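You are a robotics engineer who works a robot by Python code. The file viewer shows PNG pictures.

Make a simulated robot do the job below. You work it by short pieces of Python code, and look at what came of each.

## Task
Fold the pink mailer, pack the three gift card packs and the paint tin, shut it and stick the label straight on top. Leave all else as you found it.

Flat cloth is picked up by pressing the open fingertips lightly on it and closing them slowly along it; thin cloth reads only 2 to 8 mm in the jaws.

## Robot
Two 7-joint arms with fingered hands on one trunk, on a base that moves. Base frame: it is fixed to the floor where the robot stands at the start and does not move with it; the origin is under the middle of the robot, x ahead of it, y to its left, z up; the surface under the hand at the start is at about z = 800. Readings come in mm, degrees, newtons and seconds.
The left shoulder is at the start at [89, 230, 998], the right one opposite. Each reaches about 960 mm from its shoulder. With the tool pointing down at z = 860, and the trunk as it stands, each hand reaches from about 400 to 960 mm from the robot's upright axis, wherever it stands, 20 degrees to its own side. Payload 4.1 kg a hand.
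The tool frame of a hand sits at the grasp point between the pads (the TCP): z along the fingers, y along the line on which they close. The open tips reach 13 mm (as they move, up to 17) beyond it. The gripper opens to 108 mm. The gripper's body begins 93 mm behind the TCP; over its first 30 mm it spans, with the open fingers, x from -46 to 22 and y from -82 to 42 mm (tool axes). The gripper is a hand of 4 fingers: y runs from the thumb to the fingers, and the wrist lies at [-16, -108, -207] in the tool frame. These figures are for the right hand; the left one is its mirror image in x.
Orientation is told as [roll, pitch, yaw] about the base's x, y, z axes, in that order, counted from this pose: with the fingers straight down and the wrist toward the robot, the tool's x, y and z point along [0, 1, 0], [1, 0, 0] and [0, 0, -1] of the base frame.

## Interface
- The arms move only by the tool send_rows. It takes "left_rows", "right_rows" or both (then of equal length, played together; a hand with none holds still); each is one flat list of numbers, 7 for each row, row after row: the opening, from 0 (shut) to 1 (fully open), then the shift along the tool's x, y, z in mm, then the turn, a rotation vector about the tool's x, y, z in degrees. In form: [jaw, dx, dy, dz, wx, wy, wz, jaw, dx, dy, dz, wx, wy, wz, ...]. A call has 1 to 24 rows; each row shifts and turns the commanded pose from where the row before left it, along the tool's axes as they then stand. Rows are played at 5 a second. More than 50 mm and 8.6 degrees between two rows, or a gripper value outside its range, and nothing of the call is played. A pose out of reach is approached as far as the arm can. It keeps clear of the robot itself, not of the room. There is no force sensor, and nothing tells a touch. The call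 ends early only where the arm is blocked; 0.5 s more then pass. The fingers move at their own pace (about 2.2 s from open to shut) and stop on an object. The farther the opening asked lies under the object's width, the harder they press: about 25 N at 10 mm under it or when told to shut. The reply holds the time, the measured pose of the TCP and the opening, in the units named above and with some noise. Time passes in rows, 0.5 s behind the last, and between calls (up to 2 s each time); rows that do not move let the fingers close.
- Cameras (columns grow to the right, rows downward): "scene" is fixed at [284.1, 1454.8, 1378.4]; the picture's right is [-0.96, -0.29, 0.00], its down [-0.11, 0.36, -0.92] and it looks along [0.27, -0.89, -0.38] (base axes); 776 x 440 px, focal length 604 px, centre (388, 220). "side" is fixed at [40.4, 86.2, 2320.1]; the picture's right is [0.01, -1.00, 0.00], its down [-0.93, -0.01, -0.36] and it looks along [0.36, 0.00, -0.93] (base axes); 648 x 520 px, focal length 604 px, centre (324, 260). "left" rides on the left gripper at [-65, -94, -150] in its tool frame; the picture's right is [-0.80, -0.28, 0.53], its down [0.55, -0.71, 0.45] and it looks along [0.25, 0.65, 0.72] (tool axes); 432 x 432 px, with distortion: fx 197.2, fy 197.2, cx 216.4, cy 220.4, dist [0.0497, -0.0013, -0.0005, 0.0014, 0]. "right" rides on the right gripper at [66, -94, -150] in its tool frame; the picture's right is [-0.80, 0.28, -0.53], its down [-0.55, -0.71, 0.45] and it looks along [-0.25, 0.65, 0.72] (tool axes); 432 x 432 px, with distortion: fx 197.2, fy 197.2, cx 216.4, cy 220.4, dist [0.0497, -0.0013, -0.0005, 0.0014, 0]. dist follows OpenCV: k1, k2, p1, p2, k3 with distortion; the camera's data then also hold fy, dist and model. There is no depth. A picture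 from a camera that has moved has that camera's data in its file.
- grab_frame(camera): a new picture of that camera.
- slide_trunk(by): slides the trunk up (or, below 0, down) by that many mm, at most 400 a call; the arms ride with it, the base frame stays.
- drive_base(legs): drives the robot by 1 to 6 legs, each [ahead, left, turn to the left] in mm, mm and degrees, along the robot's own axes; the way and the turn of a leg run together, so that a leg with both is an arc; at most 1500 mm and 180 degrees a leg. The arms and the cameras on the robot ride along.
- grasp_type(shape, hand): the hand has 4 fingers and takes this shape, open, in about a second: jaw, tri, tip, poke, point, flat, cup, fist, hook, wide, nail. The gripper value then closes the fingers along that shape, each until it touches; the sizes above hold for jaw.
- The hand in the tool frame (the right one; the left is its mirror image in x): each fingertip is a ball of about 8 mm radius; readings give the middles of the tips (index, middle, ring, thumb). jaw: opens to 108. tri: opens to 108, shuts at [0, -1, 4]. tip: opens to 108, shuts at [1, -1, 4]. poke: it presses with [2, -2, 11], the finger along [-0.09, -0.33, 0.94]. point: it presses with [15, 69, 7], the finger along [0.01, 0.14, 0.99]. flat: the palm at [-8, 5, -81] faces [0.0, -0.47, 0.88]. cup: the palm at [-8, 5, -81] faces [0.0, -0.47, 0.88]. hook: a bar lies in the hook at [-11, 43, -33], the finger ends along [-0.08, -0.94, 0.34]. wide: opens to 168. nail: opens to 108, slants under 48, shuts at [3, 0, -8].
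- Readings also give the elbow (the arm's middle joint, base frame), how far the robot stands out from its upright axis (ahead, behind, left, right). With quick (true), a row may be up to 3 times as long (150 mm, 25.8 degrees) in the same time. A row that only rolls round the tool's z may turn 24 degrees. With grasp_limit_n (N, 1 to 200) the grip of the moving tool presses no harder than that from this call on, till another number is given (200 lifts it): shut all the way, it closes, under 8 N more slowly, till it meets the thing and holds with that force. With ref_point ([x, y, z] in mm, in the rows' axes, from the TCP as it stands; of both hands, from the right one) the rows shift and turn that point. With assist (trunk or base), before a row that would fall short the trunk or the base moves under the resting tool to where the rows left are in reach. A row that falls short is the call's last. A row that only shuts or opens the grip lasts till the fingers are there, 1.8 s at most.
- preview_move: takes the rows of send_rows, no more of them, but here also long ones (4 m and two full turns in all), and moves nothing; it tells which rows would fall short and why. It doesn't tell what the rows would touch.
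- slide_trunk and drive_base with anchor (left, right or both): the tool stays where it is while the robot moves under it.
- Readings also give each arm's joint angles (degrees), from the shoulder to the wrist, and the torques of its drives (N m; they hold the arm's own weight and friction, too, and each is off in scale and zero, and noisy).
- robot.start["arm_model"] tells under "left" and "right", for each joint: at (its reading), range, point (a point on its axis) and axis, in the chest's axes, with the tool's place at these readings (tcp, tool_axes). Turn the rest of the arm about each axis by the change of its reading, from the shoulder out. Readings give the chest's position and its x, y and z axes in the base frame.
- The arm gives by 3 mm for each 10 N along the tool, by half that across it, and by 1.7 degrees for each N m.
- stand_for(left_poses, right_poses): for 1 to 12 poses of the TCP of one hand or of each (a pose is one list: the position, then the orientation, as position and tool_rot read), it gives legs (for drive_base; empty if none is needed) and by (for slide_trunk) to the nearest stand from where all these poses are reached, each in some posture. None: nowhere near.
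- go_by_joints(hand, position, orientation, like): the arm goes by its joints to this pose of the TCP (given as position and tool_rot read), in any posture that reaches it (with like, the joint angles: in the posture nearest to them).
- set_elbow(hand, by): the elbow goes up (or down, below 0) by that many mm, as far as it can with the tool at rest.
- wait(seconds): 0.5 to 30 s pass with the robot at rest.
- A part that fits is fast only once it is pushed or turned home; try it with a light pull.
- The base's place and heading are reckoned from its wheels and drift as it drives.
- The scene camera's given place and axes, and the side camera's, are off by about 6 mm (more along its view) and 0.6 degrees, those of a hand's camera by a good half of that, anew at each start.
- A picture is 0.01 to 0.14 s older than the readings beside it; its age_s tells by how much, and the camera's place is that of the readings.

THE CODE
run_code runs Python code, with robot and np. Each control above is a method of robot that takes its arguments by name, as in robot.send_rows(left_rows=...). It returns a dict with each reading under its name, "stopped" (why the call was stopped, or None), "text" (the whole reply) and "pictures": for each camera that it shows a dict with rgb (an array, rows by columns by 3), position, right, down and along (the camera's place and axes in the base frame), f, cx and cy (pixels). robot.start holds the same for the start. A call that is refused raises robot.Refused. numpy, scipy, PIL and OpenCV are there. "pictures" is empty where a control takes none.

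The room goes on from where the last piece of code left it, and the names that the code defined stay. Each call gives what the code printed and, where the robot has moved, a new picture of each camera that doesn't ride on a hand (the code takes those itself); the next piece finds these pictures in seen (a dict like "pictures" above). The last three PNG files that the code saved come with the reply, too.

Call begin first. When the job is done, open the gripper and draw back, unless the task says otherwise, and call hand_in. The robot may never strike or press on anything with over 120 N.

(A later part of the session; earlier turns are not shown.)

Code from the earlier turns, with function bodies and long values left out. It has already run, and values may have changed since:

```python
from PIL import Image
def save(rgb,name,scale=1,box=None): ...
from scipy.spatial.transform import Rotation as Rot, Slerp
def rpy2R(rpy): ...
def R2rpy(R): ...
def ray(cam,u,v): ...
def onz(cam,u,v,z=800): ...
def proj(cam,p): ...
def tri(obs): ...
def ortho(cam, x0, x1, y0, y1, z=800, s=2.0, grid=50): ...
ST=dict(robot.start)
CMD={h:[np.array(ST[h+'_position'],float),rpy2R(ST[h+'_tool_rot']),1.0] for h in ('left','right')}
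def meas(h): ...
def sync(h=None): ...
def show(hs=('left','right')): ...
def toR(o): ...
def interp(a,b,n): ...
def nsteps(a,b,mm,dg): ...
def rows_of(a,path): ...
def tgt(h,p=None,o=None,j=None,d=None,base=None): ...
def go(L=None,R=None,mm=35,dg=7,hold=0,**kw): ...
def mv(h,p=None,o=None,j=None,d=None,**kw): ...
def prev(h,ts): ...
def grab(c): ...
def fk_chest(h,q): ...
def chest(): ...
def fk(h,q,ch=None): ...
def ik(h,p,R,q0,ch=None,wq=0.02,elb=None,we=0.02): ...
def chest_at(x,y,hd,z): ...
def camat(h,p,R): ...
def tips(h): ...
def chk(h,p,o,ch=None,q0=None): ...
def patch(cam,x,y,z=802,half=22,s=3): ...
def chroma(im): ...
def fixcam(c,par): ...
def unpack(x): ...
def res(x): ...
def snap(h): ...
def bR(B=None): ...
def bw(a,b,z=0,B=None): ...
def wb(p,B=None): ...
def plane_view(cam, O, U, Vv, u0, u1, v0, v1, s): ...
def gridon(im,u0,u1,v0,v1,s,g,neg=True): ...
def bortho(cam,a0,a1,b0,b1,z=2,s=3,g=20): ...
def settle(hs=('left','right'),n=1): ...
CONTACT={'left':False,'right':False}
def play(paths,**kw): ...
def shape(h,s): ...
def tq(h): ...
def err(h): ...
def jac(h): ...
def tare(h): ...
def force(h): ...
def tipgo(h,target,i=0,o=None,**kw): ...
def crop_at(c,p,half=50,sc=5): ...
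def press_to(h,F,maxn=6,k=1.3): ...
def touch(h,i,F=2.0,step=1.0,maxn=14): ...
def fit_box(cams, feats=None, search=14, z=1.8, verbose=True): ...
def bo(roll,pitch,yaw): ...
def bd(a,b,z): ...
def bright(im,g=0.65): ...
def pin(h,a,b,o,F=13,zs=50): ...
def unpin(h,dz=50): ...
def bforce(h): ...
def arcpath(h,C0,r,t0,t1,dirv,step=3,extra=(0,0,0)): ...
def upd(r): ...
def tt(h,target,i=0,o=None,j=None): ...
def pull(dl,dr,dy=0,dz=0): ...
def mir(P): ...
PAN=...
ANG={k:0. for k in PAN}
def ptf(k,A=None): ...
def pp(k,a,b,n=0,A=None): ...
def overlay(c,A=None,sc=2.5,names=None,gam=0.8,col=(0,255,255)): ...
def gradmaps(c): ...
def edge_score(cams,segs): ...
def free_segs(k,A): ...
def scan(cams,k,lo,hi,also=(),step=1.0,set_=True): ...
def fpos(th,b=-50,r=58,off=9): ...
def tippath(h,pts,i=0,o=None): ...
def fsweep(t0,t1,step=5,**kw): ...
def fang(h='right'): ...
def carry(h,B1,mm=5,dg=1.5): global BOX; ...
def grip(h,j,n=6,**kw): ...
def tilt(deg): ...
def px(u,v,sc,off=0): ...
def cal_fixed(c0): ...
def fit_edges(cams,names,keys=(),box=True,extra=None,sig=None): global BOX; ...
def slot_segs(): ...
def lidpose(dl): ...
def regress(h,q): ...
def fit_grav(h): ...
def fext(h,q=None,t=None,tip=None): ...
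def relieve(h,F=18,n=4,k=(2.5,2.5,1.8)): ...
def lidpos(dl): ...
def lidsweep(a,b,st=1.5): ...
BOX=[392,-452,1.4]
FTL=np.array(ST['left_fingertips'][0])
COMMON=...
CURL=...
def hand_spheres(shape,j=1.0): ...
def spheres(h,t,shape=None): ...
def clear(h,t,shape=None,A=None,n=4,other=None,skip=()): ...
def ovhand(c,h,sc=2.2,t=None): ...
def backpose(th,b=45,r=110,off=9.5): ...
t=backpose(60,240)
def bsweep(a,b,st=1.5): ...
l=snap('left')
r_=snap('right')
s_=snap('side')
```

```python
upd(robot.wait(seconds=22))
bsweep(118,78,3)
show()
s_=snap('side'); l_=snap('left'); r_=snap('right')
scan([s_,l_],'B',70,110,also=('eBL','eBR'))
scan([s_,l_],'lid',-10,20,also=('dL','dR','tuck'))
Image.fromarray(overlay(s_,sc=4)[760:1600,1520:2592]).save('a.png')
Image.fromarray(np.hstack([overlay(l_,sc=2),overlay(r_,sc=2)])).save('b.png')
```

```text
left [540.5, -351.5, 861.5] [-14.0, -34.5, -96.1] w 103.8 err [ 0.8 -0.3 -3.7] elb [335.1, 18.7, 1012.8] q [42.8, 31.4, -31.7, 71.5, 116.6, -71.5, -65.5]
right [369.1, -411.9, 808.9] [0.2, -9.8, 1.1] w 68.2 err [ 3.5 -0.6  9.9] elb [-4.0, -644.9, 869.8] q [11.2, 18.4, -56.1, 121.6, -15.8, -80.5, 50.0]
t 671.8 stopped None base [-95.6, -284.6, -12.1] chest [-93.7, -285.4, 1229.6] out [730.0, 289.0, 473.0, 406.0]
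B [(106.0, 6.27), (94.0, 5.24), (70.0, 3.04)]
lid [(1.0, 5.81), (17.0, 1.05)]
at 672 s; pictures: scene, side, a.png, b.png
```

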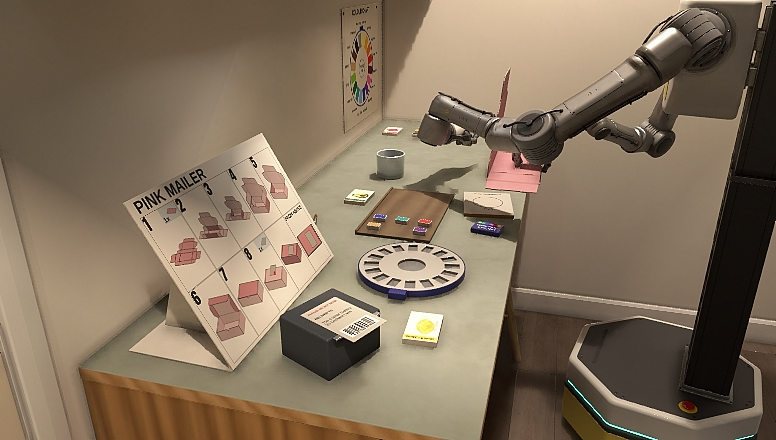

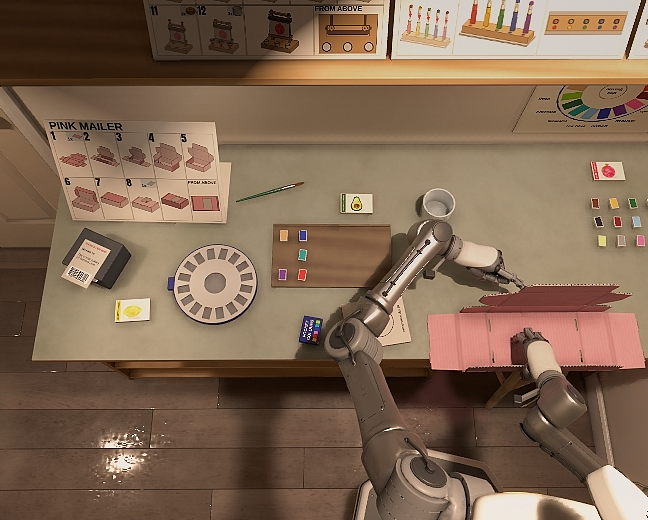

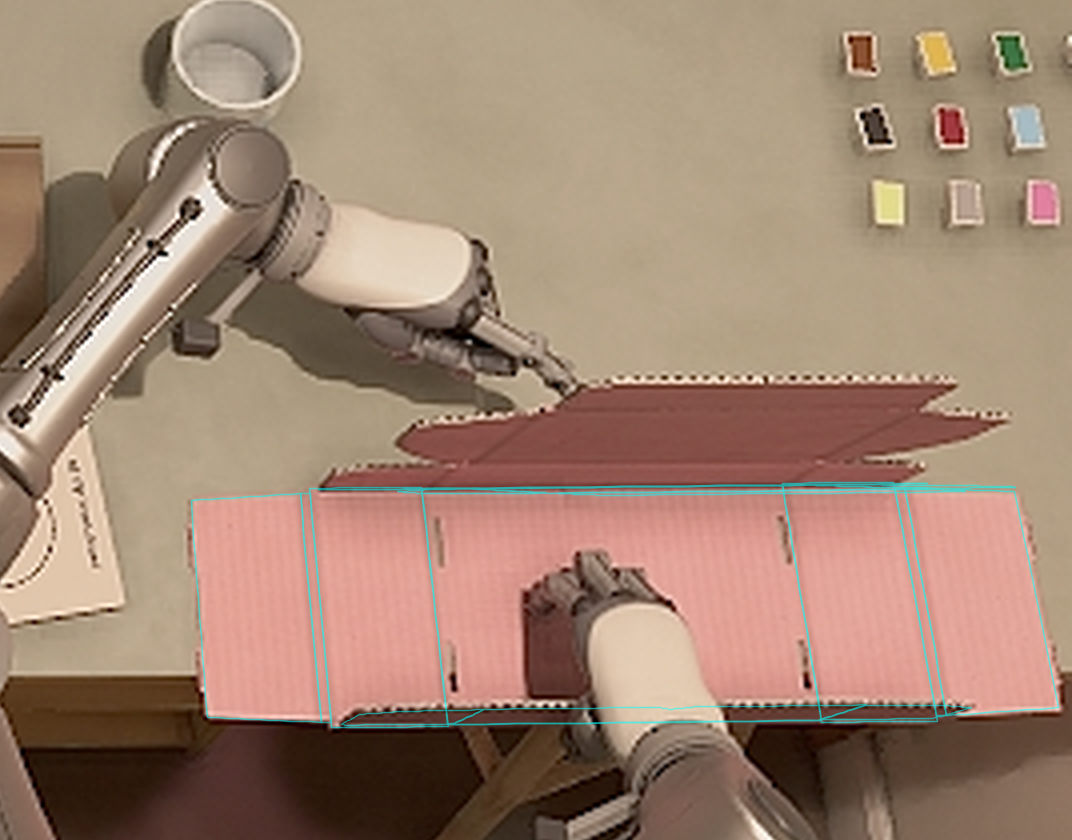

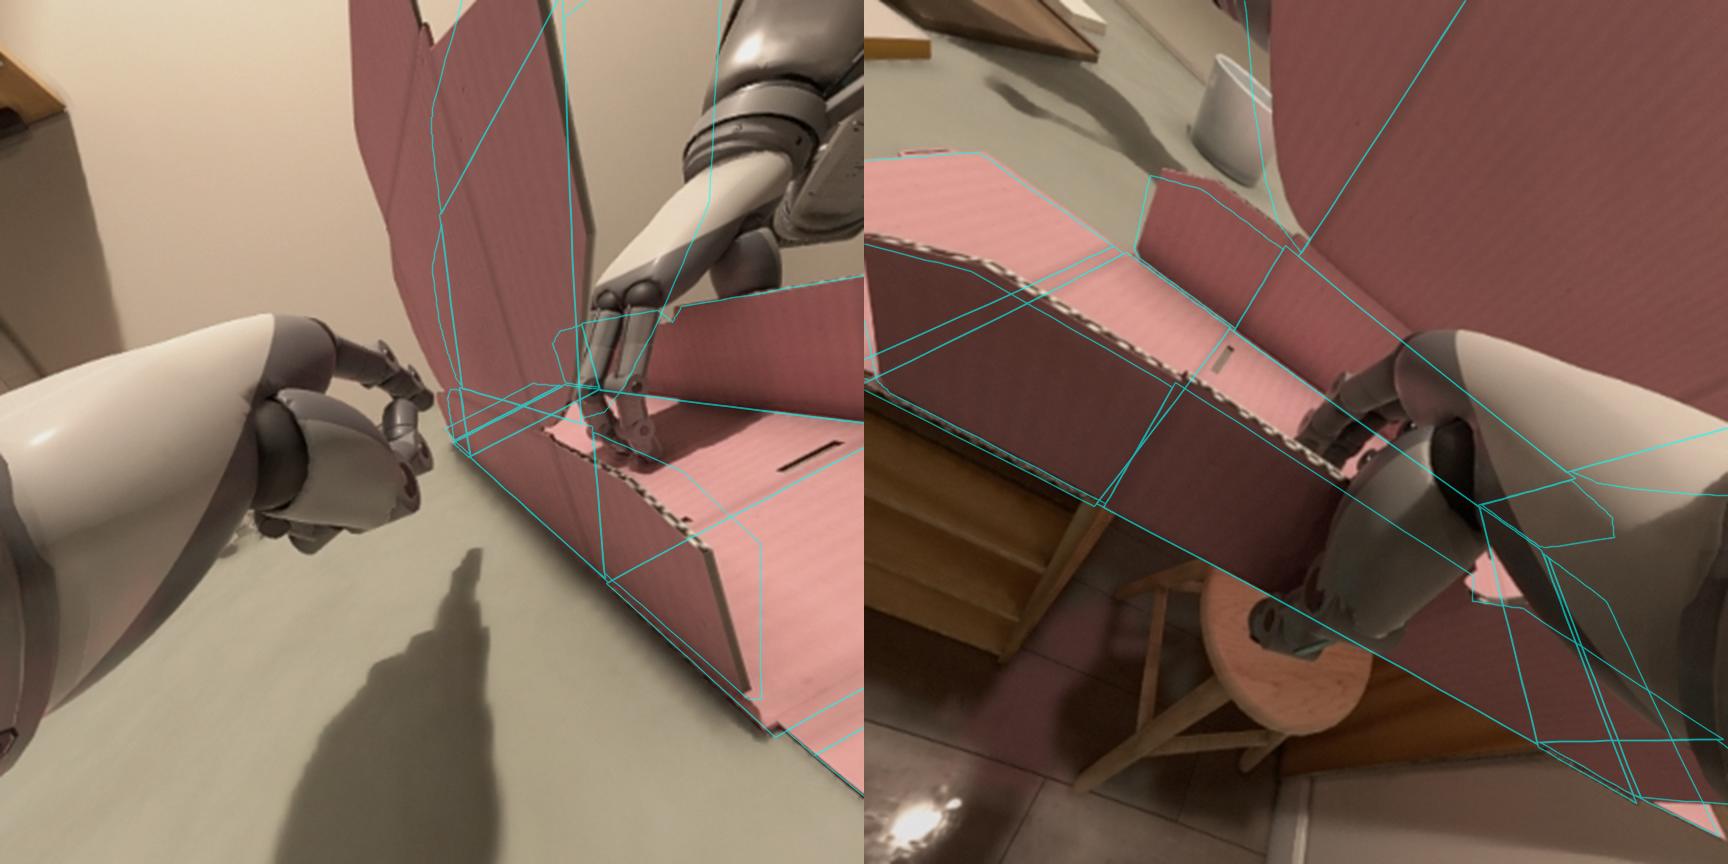

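```python
ANG['B']=87; ANG['lid']=0
best=[]
for B in np.arange(80,96,1.):
    for l in np.arange(-4,6,1.):
        A=dict(ANG);A['B']=B;A['lid']=l
        best.append((edge_score([s_,l_,r_],sum([free_segs(x,A) for x in ('B','eBL','eBR','lid','dL','dR','tuck')],[])),B,l))
best.sort(reverse=True); print(best[:5])
ANG['B'],ANG['lid']=best[0][1:]
scan([s_,l_,r_],'F',80,98,also=('eFL','eFR'))
fit_edges([s_,l_,r_],[k for k in PAN],keys=('B','F','lid'),box=True,extra=True,sig=1)
Image.fromarray(overlay(s_,sc=4)[760:1600,1520:2592]).save('a.png')
Image.fromarray(np.hstack([overlay(l_,sc=2),overlay(r_,sc=2)])).save('b.png')
```

```text
[(np.float64(0.04667792538159961), np.float64(94.0), np.float64(1.0)), (np.float64(0.0458917705661862), np.float64(93.0), np.float64(2.0)), (np.float64(0.04421623698958373), np.float64(92.0), np.float64(4.0)), (np.float64(0.044190267677717186), np.float64(94.0), np.float64(0.0)), (np.float64(0.04395929932143956), np.float64(95.0), np.float64(-1.0))]
F [(89.0, 4.64), (80.0, 3.95)]
edgefit [ 410.3 -452.2    1.6] {'B': 93.4, 'F': 88.5, 'lid': 1.6} 4.54
at 672 s; pictures: a.png, b.png
```

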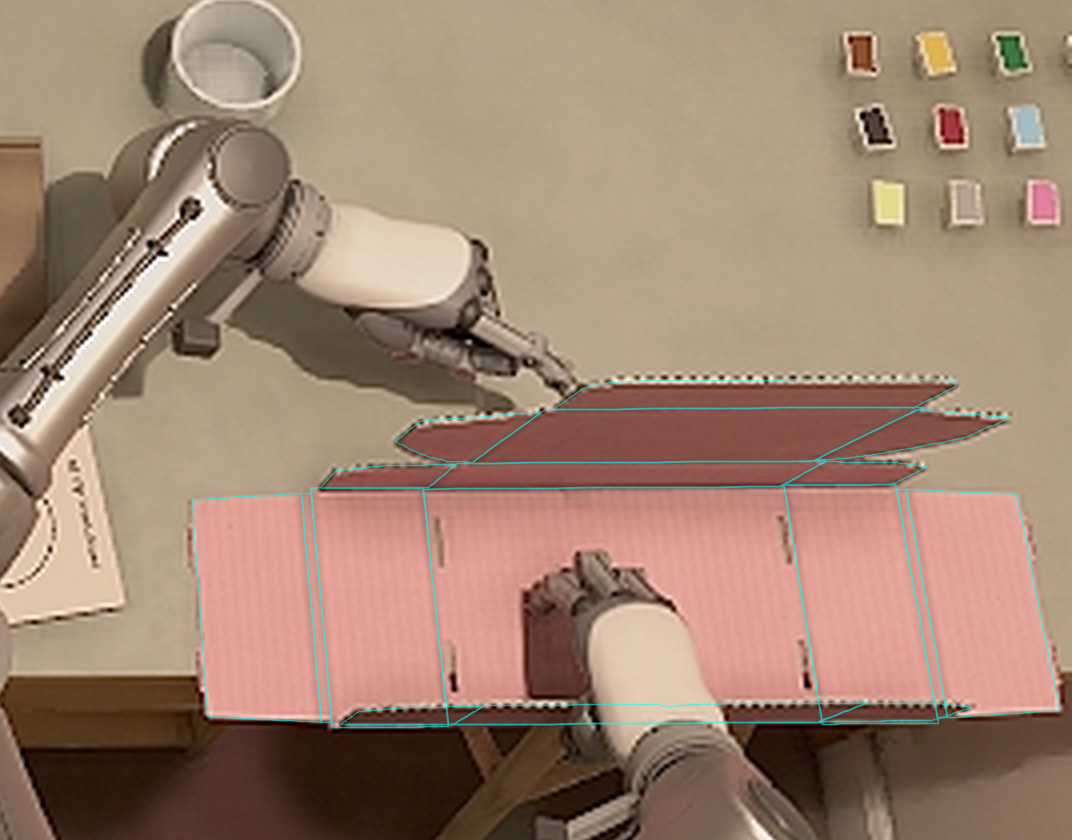

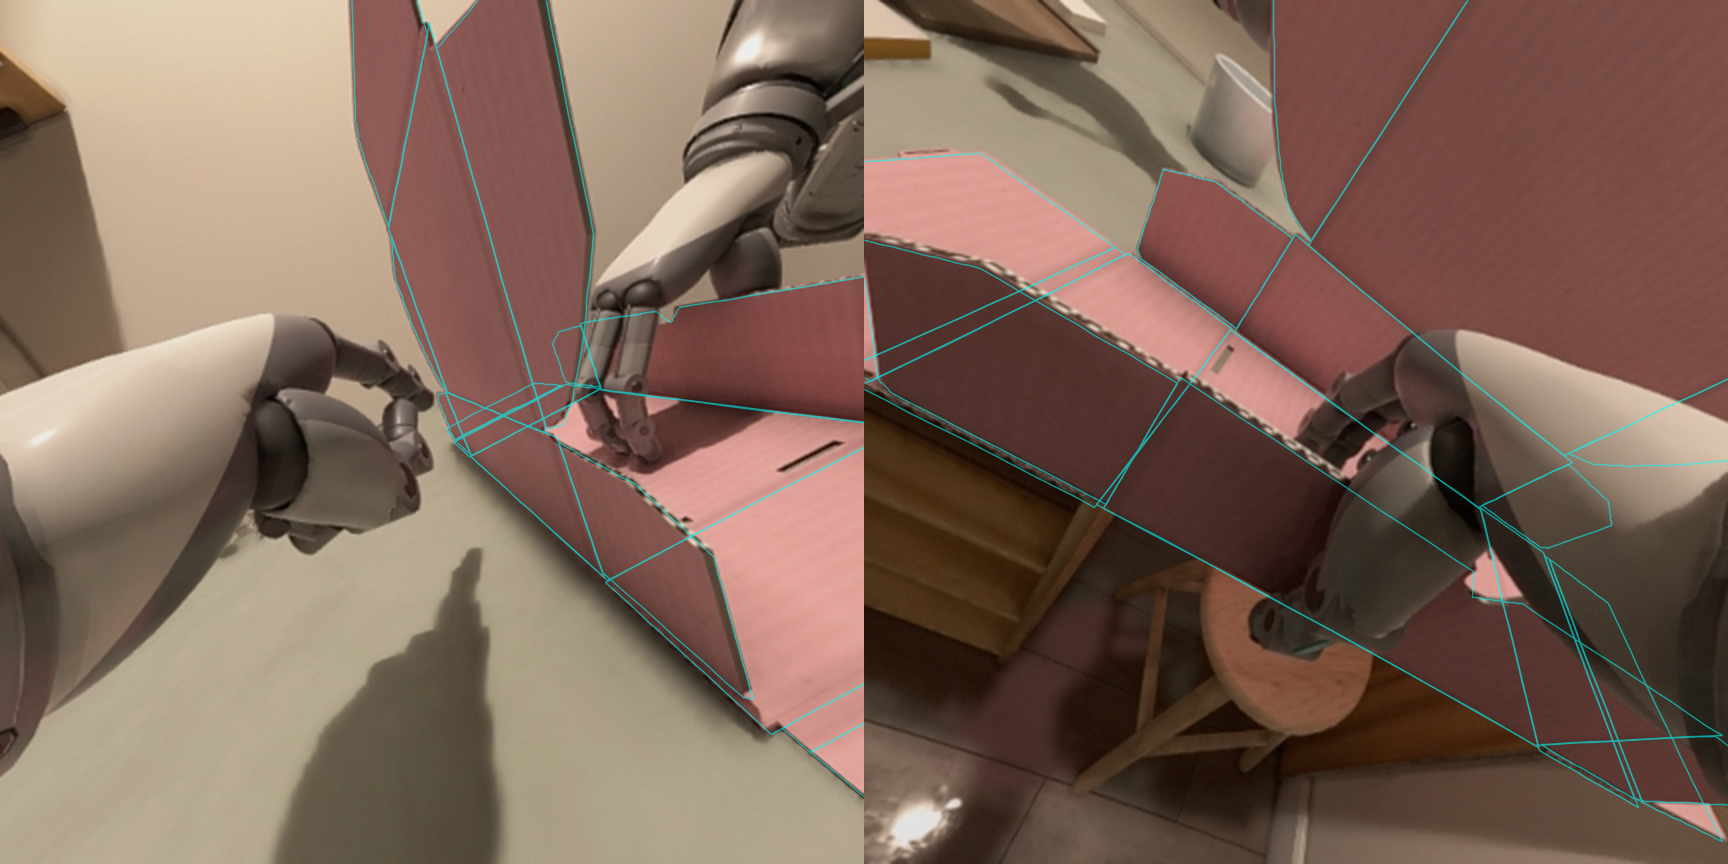

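```python
CONTACT['left']=False
go(L=backpose(78,b=240),mm=30); show()
for k in PAN: print(k,PAN[k])
```

```text
left [533.5, -157.1, 866.5] [-13.9, -34.3, -96.8] w 103.8 err [-0.6  0.2  1.3] elb [297.7, 127.3, 1033.0] q [34.6, 46.7, -24.0, 71.7, 126.3, -85.5, -73.5]
right [369.1, -411.8, 808.9] [0.2, -9.8, 1.1] w 68.4 err [ 3.5 -0.5  9.9] elb [-3.6, -643.7, 868.7] q [11.3, 18.4, -55.9, 121.9, -15.6, -80.8, 49.9]
t 674.2 stopped None base [-95.6, -284.6, -12.1] chest [-94.4, -285.1, 1228.2] out [682.0, 289.0, 568.0, 405.0]
base (None, None, [(-77.3, -118.5), (-77.3, 118.5), (77.3, 118.5), (77.3, -118.5)])
F ('base', ((-77.3, 0), (0, 1)), [(-77.3, -115.8), (-150, -115.8), (-150, -11), (-140, 0), (-150, 11), (-150, 115.8), (-77.3, 115.8)])
B ('base', ((77.3, 0), (0, -1)), [(77.3, -115.8), (150.5, -115.8), (150.5, 115.8), (77.3, 115.8)])
lid ('B', ((150.5, 0), (0, -1)), [(150.5, -107.3), (301, -107.3), (301, 107.3), (150.5, 107.3)])
tuck ('lid', ((301, 0), (0, -1)), [(301, -102.5), (350, -102.5), (363, -97), (369, -84), (369, 84), (363, 97), (350, 102.5), (301, 102.5)])
eFL ('F', ((0, 115.8), (1, 0)), [(-80.5, 115.8), (-80.5, 184), (-84, 187.5), (-132, 187.5), (-144.5, 163), (-148, 115.8)])
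eBL ('B', ((0, 115.8), (1, 0)), [(80.5, 115.8), (80.5, 184), (84, 187.5), (132, 187.5), (144.5, 163), (148, 115.8)])
dL ('lid', ((0, 107.3), (1, 0)), [(153, 107.3), (158, 125), (170, 138), (190, 154), (217, 171), (272, 171), (294, 107.3)])
oL ('base', ((0, 118.5), (1, 0)), [(-78.5, 118.5), (-78.5, 192), (78.5, 192), (78.5, 118.5)])
sL ('oL', ((0, 192), (1, 0)), [(-75, 192), (-75, 198.5), (75, 198.5), (75, 192)])
iL ('sL', ((0, 198.5), (1, 0)), [(-75, 198.5), (-71, 270.3), (71, 270.3), (75, 198.5)])
eFR ('F', ((0, -115.8), (-1, 0)), [(-80.5, -115.8), (-80.5, -184), (-84, -187.5), (-132, -187.5), (-144.5, -163), (-148, -115.8)])
eBR ('B', ((0, -115.8), (-1, 0)), [(80.5, -115.8), (80.5, -184), (84, -187.5), (132, -187.5), (144.5, -163), (148, -115.8)])
dR ('lid', ((0, -107.3), (-1, 0)), [(153, -107.3), (158, -125), (170, -138), (190, -154), (217, -171), (272, -171), (294, -107.3)])
oR ('base', ((0, -118.5), (-1, 0)), [(-78.5, -118.5), (-78.5, -192), (78.5, -192), (78.5, -118.5)])
sR ('oR', ((0, -192), (-1, 0)), [(-75, -192), (-75, -198.5), (75, -198.5), (75, -192)])
iR ('sR', ((0, -198.5), (-1, 0)), [(-75, -198.5), (-71, -270.3), (71, -270.3), (75, -198.5)])
at 674 s; pictures: scene, side
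```

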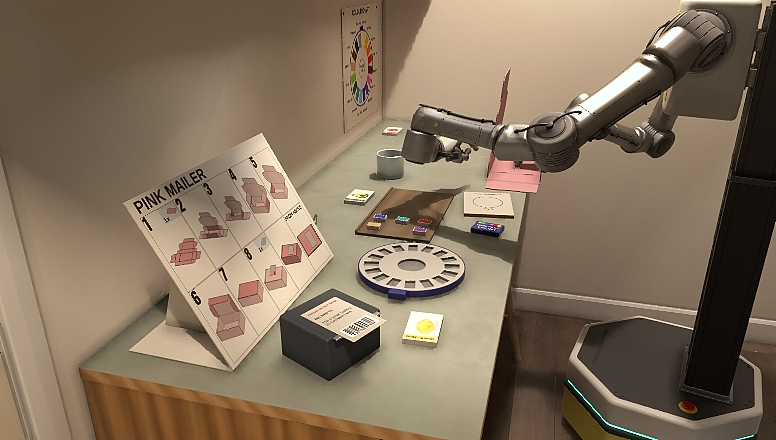

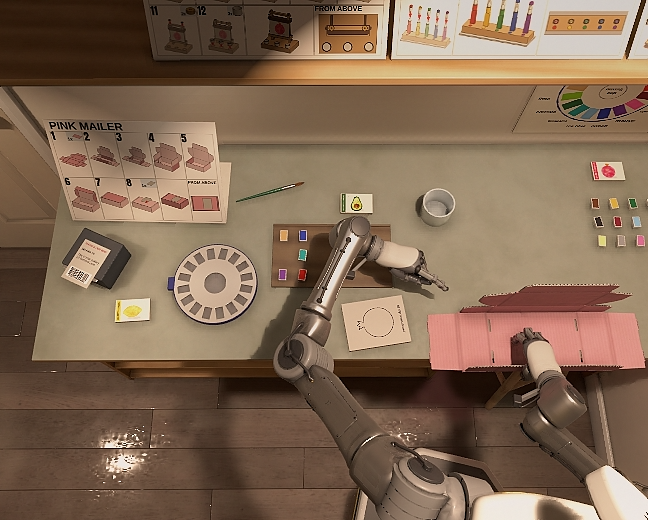

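```python
print(COMMON,CURL)
def polyd(P,q):
    # signed-free distance from 2D pts q (n,2) to polygon P (0 inside)
    P=np.asarray(P,float); Q=np.roll(P,-1,0); e=Q-P
    d=q[:,None,:]-P[None]; t=np.clip((d*e).sum(2)/(e*e).sum(1),0,1)
    dist=np.linalg.norm(d-t[...,None]*e,axis=2).min(1)
    c=((P[None,:,1]>q[:,None,1])!=(Q[None,:,1]>q[:,None,1]))&(q[:,None,0]<e[None,:,0]*(q[:,None,1]-P[None,:,1])/(e[None,:,1]+1e-12)+P[None,:,0])
    return np.where(c.sum(1)%2==1,0,dist)
def TFs(A=None): return {k:ptf(k,A) for k in PAN}
def clr(h,t,shp,TF,other=None,skip=(),soft=()):
    S=spheres(h,t,shp); nm=[s[0] for s in S]; P=np.array([s[1] for s in S]); r=np.array([s[2] for s in S],float)
    Pb=(P-np.array([BOX[0],BOX[1],800.]))@bR()
    cols={}
    ex=365.8-(P[:,1]+448)*0.0227
    cols['table']=np.hypot(np.maximum(0,ex-P[:,0]),np.maximum(0,P[:,2]-800))-r
    cols['wall']=P[:,1]+935-r
    cols['cup']=np.hypot(np.maximum(0,np.hypot(P[:,0]-770,P[:,1]+212)-44),np.maximum(0,P[:,2]-872))-r
    for k,(R,t0) in TF.items():
        q=(Pb-t0)@R; cols[k]=np.hypot(polyd(PAN[k][2],q[:,:2]),q[:,2])-0.9-r
    if other:
        O=np.array([s[1] for s in other]); ro=np.array([s[2] for s in other])
        cols['other']=(np.linalg.norm(P[:,None]-O[None],axis=2)-ro[None]).min(1)-r
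    ks=list(cols); M=np.array([cols[k] for k in ks])
    for k,n in skip:
        if n in nm and k in ks: M[ks.index(k),nm.index(n)]=99
    for k,n,v in soft:
        if n in nm and k in ks: M[ks.index(k),nm.index(n)]+=v
    i,j=np.unravel_index(M.argmin(),M.shape)
    return M[i,j],ks[i],nm[j]
print(wb(bw(10,20,30)), (bw(10,20,30)-np.array([BOX[0],BOX[1],800.]))@bR())
POKE={'right':np.array([3,-1,3.5]),'left':np.array([-3,-1,3.5])}
def earpt(k,th,r=58,z=28,off=9):
    A=dict(ANG);A[k]=th
    sa=1 if k[1]=='B' else -1; sb=1 if k[2]=='L' else -1
    return pp(k,sa*(77.3+z),sb*(115.8+r),-off,A),A
def earpose(h,k,th,o0,o1,r=58,z=28,off=9):
    p,A=earpt(k,th,r,z,off); s=np.clip(th/115,0,1); R=rpy2R(bo(*(np.array(o0)*(1-s)+np.array(o1)*s)))
    return [p-R@POKE[h],R,CMD[h][2]],A
def earsearch(h,k,other,cands,ths=(0,25,50,75,95,115),**kw):
    res=[]; TT=[TFs(earpt(k,t)[1]) for t in ths]
    for o in cands:
        cs=[clr(h,earpose(h,k,t,o,o,**kw)[0],'poke',TF,other,skip=[(k,'iT')],soft=[(k,'iDIP',14),(k,'iPIP',6)]) for t,TF in zip(ths,TT)]
        res.append((min(c[0] for c in cs),o,[(round(c[0]),c[1],c[2]) for c in cs]))
    res.sort(key=lambda x:-x[0]); return res
oth=spheres('right',[*meas('right'),0.66])
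import itertools
cands=list(itertools.product((-50,-35,-20,0,20),(-45,-30,-15,0),(-135,-110,-90,-70,-45,-20,0)))
for k in ('eBL','eFL'):
    res=earsearch('left',k,oth,cands)
    for r_ in res[:8]:
        t=earpose('left',k,60,r_[1],r_[1])[0]
        print(k,round(r_[0]),r_[1],r_[2],chk('left',t[0],t[1])[:2])
```

```text
[('wrist', -16, -108, -207, 56), ('flange', -15, -78, -168, 36), ('palm0', -13, -38, -135, 28), ('palm1', 2, 0, -108, 22), ('palm2', -28, 0, -108, 22), ('palm3', -30, -32, -122, 21), ('mcp1', 12, 31, -86, 11), ('mcp2', -10, 32, -90, 12), ('mcp3', -35, 27, -88, 12), ('cam', 66, -94, -150, 20), ('cmc', 4, -38, -103, 20)] [('mPIP', -10, 35, -45, 10), ('mDIP', -10, 8, -36, 10), ('mT', -10, -5, -54, 9), ('rPIP', -31, 28, -48, 10), ('rDIP', -29, 3, -44, 10), ('rT', -27, -8, -62, 9)]
[10. 20. 30.] [10. 20. 30.]
eBL 11 (-50, -30, -20) [(11, 'eBL', 'tIP'), (13, 'eBL', 'tIP'), (17, 'oL', 'iT'), (16, 'oL', 'iT'), (16, 'oL', 'iT'), (15, 'eBL', 'mPIP')] (array([ 15.,  53., -44., 112., 160.,   4., -70.]), np.float64(0.0))
eBL 11 (-50, -30, 0) [(12, 'eBL', 'iDIP'), (11, 'eBL', 'tIP'), (13, 'eBL', 'tIP'), (16, 'oL', 'iT'), (13, 'eFL', 'cmc'), (11, 'eFL', 'cmc')] (array([  1.,  40., -32., 120., 161.,  23., -85.]), np.float64(0.0))
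eBL 11 (-20, -45, -45) [(11, 'eBL', 'iPIP'), (14, 'eBL', 'tIP'), (17, 'oL', 'iT'), (16, 'oL', 'iT'), (16, 'oL', 'iT'), (14, 'eBL', 'mPIP')] (array([ -7.,   8.,  -6., 119.,  67., -48., -40.]), np.float64(0.0))
eBL 10 (-35, -45, -20) [(10, 'eBL', 'iDIP'), (12, 'eBL', 'tIP'), (15, 'oL', 'tIP'), (14, 'oL', 'tIP'), (14, 'oL', 'tIP'), (14, 'oL', 'tIP')] (array([  3.,  43., -34., 118., 149.,  11., -89.]), np.float64(0.0))
eBL 9 (-35, -30, -20) [(9, 'eBL', 'tT'), (10, 'eBL', 'tIP'), (14, 'eBL', 'tIP'), (16, 'oL', 'iT'), (16, 'oL', 'iT'), (14, 'eBL', 'mPIP')] (array([ 23.,  57., -55., 122., 161.,  29., -75.]), np.float64(0.0))
eBL 9 (0, -45, -70) [(9, 'eBL', 'iPIP'), (12, 'eBL', 'iPIP'), (16, 'eBL', 'iPIP'), (16, 'oL', 'iT'), (16, 'oL', 'iT'), (14, 'eBL', 'mPIP')] (array([ -3.,  20., -12., 118.,  76., -46., -52.]), np.float64(0.0))
eBL 9 (20, -45, -110) [(9, 'eBL', 'iPIP'), (13, 'eBL', 'iPIP'), (14, 'iL', 'tIP'), (14, 'oL', 'tIP'), (13, 'oL', 'tIP'), (13, 'eBL', 'rDIP')] (array([ 12.,  36., -21., 104., 113., -54., -87.]), np.float64(0.0))
eBL 8 (-50, -15, 0) [(10, 'eBL', 'tIP'), (8, 'eBL', 'tIP'), (11, 'eBL', 'tIP'), (16, 'oL', 'iT'), (16, 'oL', 'iT'), (16, 'base', 'iT')] (array([ 28.,  56., -62., 124., 161.,  43., -50.]), np.float64(0.0))
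eFL 10 (-50, -45, -20) [(13, 'eFL', 'mDIP'), (18, 'iL', 'tIP'), (13, 'iL', 'tMP'), (12, 'iL', 'tMP'), (12, 'oL', 'tMP'), (10, 'iL', 'flange')] (array([ -6.,  40., -28., 118., 140.,  -8., -75.]), np.float64(0.0))
eFL 10 (-50, -30, -20) [(10, 'eFL', 'iDIP'), (16, 'eFL', 'iDIP'), (20, 'oL', 'iT'), (20, 'oL', 'iT'), (21, 'oL', 'iT'), (14, 'eFL', 'tIP')] (array([  8.,  53., -43., 121., 161.,   8., -75.]), np.float64(0.0))
eFL 8 (-35, -45, -45) [(8, 'eFL', 'mDIP'), (12, 'eFL', 'mDIP'), (18, 'sL', 'tIP'), (16, 'table', 'wrist'), (15, 'table', 'wrist'), (15, 'table', 'wrist')] (array([  7.,  50., -38., 117., 135., -12., -69.]), np.float64(0.0))
eFL 7 (-35, -30, -20) [(8, 'eFL', 'mDIP'), (14, 'eFL', 'mDIP'), (20, 'oL', 'iT'), (20, 'oL', 'iT'), (19, 'eFL', 'tIP'), (7, 'eFL', 'tIP')] (array([ 14.,  55., -51., 130., 161.,  32., -82.]), np.float64(0.0))
eFL 7 (-35, -45, -20) [(12, 'eFL', 'mDIP'), (18, 'eFL', 'mDIP'), (18, 'oL', 'tIP'), (19, 'oL', 'tIP'), (19, 'oL', 'tIP'), (7, 'eFL', 'tIP')] (array([ -5.,  42., -34., 125., 148.,  13., -93.]), np.float64(0.0))
eFL 7 (-35, -30, -45) [(7, 'eFL', 'mDIP'), (9, 'eFL', 'mDIP'), (14, 'eFL', 'mDIP'), (20, 'oL', 'iT'), (21, 'oL', 'iT'), (21, 'base', 'iT')] (array([ -7.,  14.,  -9., 124.,  66., -59., -17.]), np.float64(0.0))
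eFL 7 (-35, -15, -20) [(7, 'eFL', 'mDIP'), (10, 'eFL', 'iPIP'), (15, 'eFL', 'iPIP'), (20, 'oL', 'iT'), (18, 'eFL', 'tIP'), (8, 'eFL', 'tIP')] (array([  62.,   59., -101.,  133.,  161.,   52.,  -42.]), np.float64(0.1))
eFL 6 (0, -45, -45) [(8, 'eFL', 'mDIP'), (15, 'eFL', 'mDIP'), (20, 'oL', 'iT'), (18, 'eFL', 'iPIP'), (13, 'eFL', 'iPIP'), (6, 'eFL', 'tIP')] (array([-25., -16.,  -8., 132.,  44., -50., -57.]), np.float64(0.0))
at 674 s; pictures: none, as the robot has not moved
```

```python
mv('left',d=[0,20,50])
shape('left','poke')
print(ST['left_fingertips'])
oBL=(-20,-45,-45)
t1,_=earpose('left','eBL',0,oBL,oBL,r=130,z=70,off=20)
t2,_=earpose('left','eBL',0,oBL,oBL,r=100,z=32,off=18)
t3,_=earpose('left','eBL',0,oBL,oBL,r=58,z=28,off=18)
TF=TFs()
def pathclr(h,ts,shp,TF,other=None,n=5,**kw):
    out=[]
    for a,b in zip(ts[:-1],ts[1:]):
        cs=[clr(h,t,shp,TF,other,**kw) for t in interp(a,b,n)]
        c=min(cs); out.append((round(c[0]),c[1],c[2]))
    return out
print(pathclr('left',[CMD['left'],t1,t2,t3],'poke',TF,oth))
go(L=t1); show()
```

```text
[[-2.9, 7.5, 5.1], [9.9, -3.7, -45.7], [26.3, -8.4, -55.6], [-5.9, -0.4, -41.2]]
[(55, 'eBL', 'iT'), (24, 'iL', 'tIP'), (6, 'eBL', 'iDIP')]
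left [499.6, -200.7, 874.3] [-20.0, -45.3, -43.5] w 0.0 err [ 0.9 -0.3  0. ] elb [156.6, 224.0, 1014.3] q [7.1, 56.9, -27.6, 115.6, 115.2, -10.2, -49.4]
right [369.1, -411.7, 808.9] [0.2, -9.8, 1.1] w 68.3 err [ 3.5 -0.4  9.9] elb [-5.7, -644.4, 869.9] q [11.2, 18.4, -55.9, 121.5, -15.6, -80.4, 50.0]
t 679.5 stopped None base [-95.6, -284.6, -12.1] chest [-94.7, -284.5, 1231.1] out [604.0, 289.0, 637.0, 405.0]
at 679 s; pictures: scene, side
```

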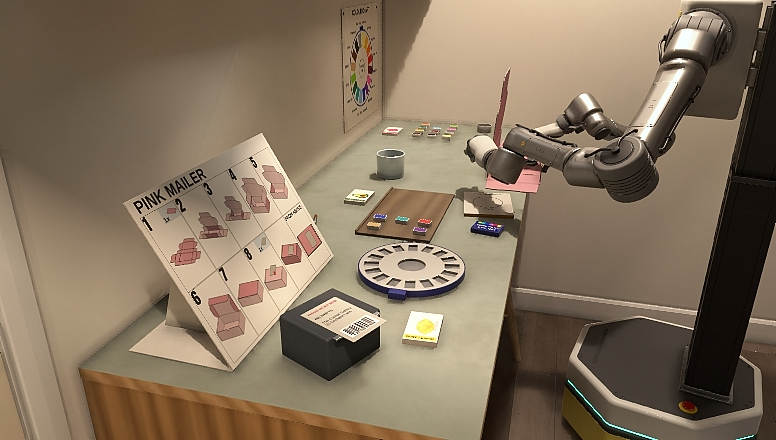

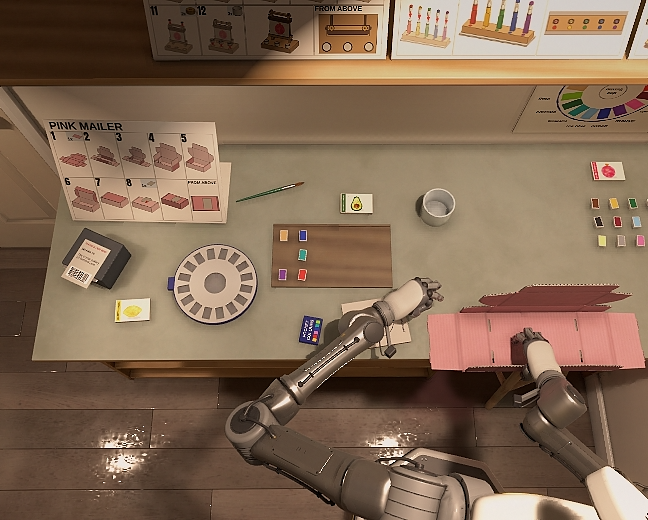

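```python
print(ST['left_fingertips'])
for t in (t2,t3,earpose('left','eBL',115,oBL,oBL)[0]):
    print([(n,np.round(p),round(p[2]-r-800)) for n,p,r in spheres('left',t,'poke') if n in('wrist','cam','flange','tMP','tIP')])
```

```text
[[-2.4, 1.4, 3.6], [10.4, -3.8, -50.5], [27.0, -7.9, -59.9], [-5.1, -2.2, -44.6]]
[('wrist', array([406., -24., 894.]), 38), ('flange', array([430., -66., 889.]), 53), ('cam', array([ 360., -113.,  885.]), 65), ('tIP', array([ 473., -202.,  837.]), 26), ('tMP', array([ 457., -170.,  844.]), 30)]
[('wrist', array([408., -66., 890.]), 34), ('flange', array([ 432., -108.,  885.]), 49), ('cam', array([ 362., -155.,  881.]), 61), ('tIP', array([ 474., -244.,  833.]), 22), ('tMP', array([ 458., -212.,  840.]), 26)]
[('wrist', array([ 335., -142.,  885.]), 29), ('flange', array([ 360., -185.,  881.]), 45), ('cam', array([ 289., -231.,  877.]), 57), ('tIP', array([ 402., -321.,  829.]), 18), ('tMP', array([ 386., -289.,  835.]), 21)]
at 679 s; pictures: none, as the robot has not moved
```

```python
go(L=t2,mm=15); go(L=t3,mm=10); go(L=t3)
def esweep(h,k,a,b,o0,o1,st=2.5,**kw):
    n=int(np.ceil(abs(b-a)/st)); return play({h:[earpose(h,k,t,o0,o1,**kw)[0] for t in np.linspace(a,b,n+1)[1:]]})
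go(L=earpose('left','eBL',0,oBL,oBL)[0],mm=4)
esweep('left','eBL',0,45,oBL,oBL)
show(); print(fext('left',tip=0))
ANG['eBL']=45
def look(names=None,cams=('left','right')):
    global s_,l_,r_
    s_=snap('side'); l_=snap('left'); r_=snap('right')
    draw(names)
def draw(names=None):
    c=proj(s_,bw(30,0,40))*4; u,v=int(c[0]),int(c[1])
    u=min(max(u,536),2592-536); v=min(max(v,400),2080-400)
    Image.fromarray(overlay(s_,sc=4,names=names)[v-400:v+400,u-536:u+536]).save('a.png')
    Image.fromarray(np.hstack([overlay(l_,sc=2,names=names),overlay(r_,sc=2,names=names)])).save('b.png')
look()
```

```text
left [450.8, -284.3, 830.2] [-20.0, -44.9, -43.4] w 0.0 err [1.9 0.1 1.1] elb [211.3, 201.8, 1028.5] q [20.1, 57.5, -55.2, 118.5, 118.1, 12.4, -54.5]
right [369.1, -411.7, 808.9] [0.4, -9.7, 0.9] w 68.3 err [ 3.5 -0.4  9.9] elb [-5.9, -646.2, 870.4] q [11.2, 18.4, -56.0, 121.4, -15.7, -80.4, 50.0]
t 687.8 stopped None base [-95.6, -284.6, -12.1] chest [-94.4, -284.7, 1231.6] out [574.0, 289.0, 620.0, 405.0]
[ 3.9 -0.3  0.3]
at 688 s; pictures: scene, side, a.png, b.png
```

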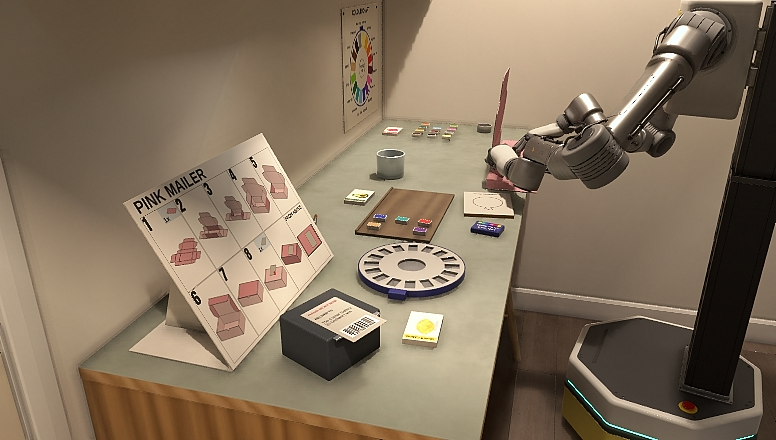

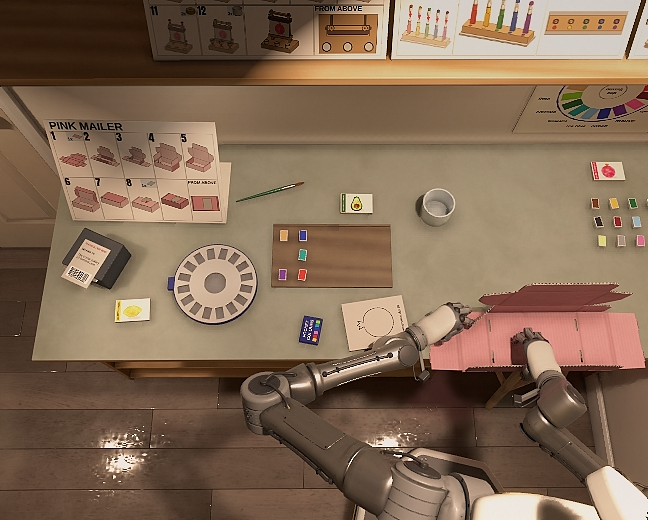

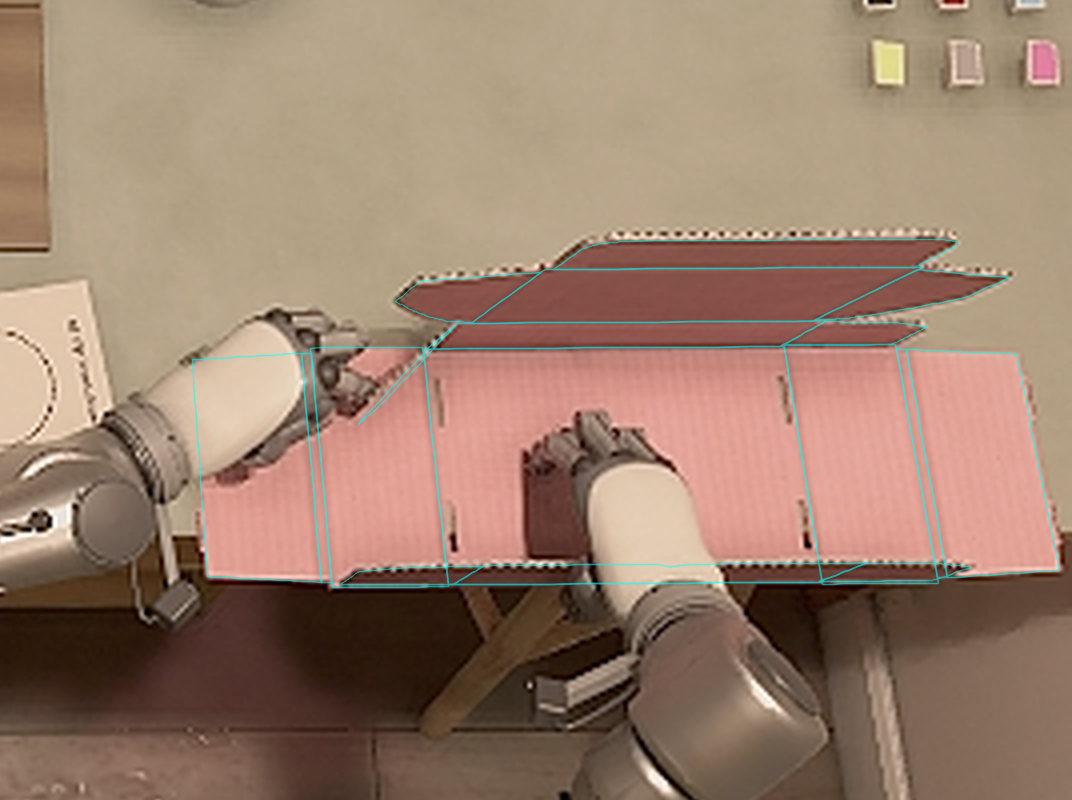

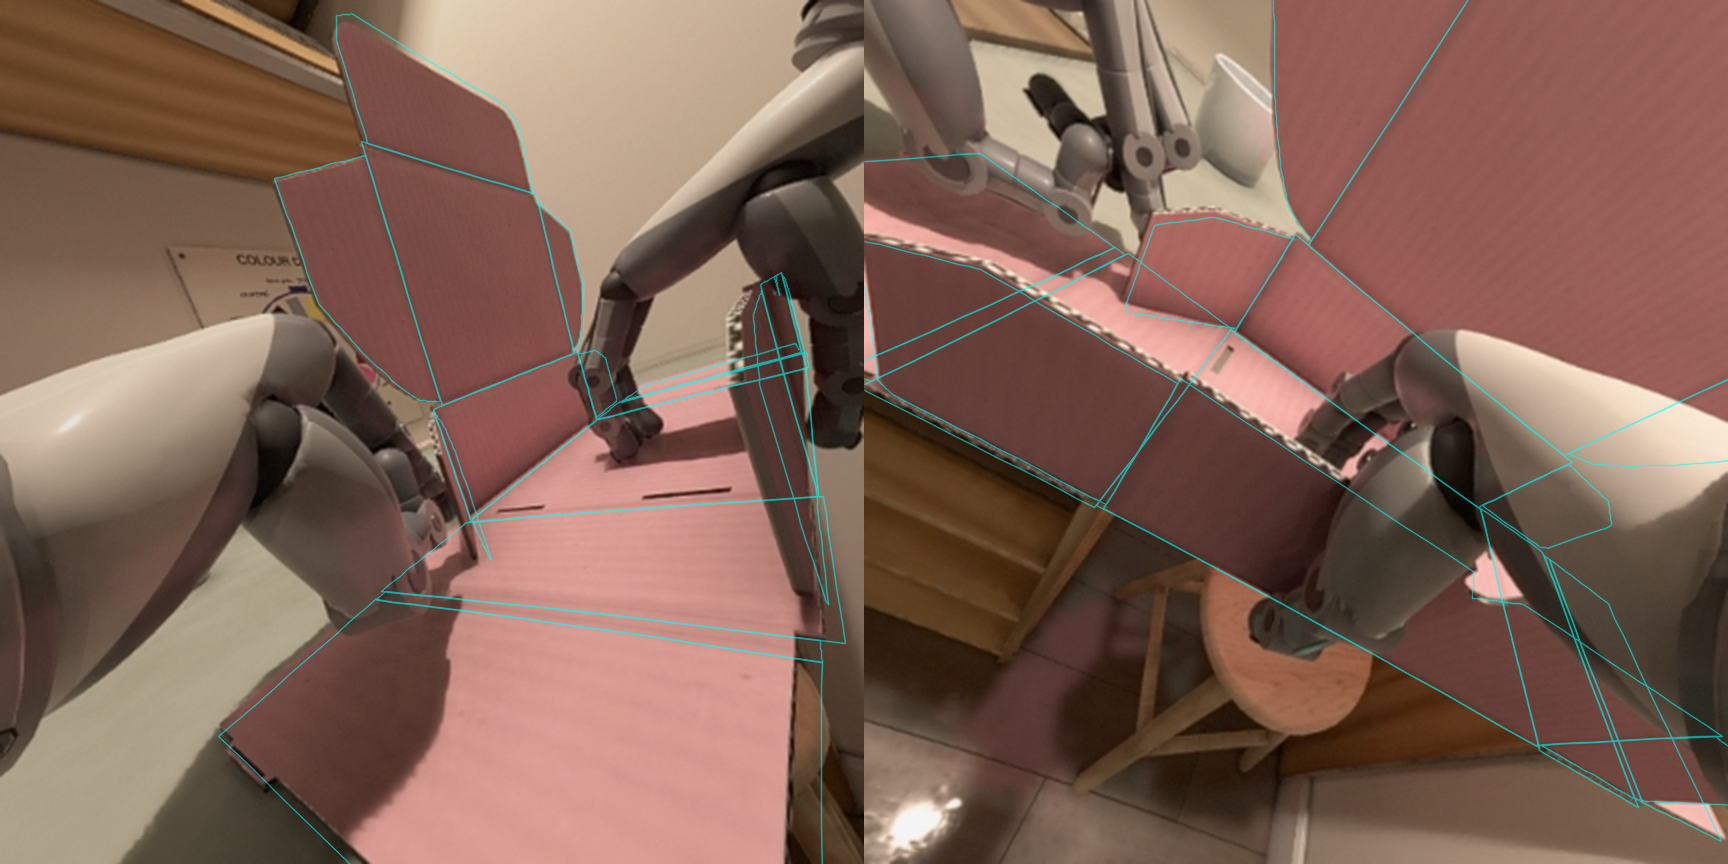

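```python
ANG['B']=92
esweep('left','eBL',45,117,oBL,oBL,st=2)
show(); print(fext('left',tip=0))
ANG['eBL']=114
look(); scan([s_,l_,r_],'eBL',100,125); draw()
```

```text
left [429.3, -350.5, 830.4] [-20.0, -44.9, -43.5] w 0.0 err [-1.   0.1  1.2] elb [264.6, 159.0, 1030.0] q [30.5, 52.8, -66.8, 119.1, 130.4, 22.9, -65.5]
right [369.1, -411.8, 808.9] [0.3, -9.7, 1.1] w 68.3 err [ 3.5 -0.5  9.9] elb [-5.9, -646.2, 870.4] q [11.2, 18.4, -56.0, 121.4, -15.7, -80.4, 50.0]
t 696.0 stopped None base [-95.6, -284.6, -12.1] chest [-94.5, -285.0, 1231.6] out [568.0, 289.0, 583.0, 405.0]
[-1.1  2.3  0.5]
eBL [(119.0, 5.87), (107.0, 3.39)]
at 696 s; pictures: scene, side, a.png, b.png
```

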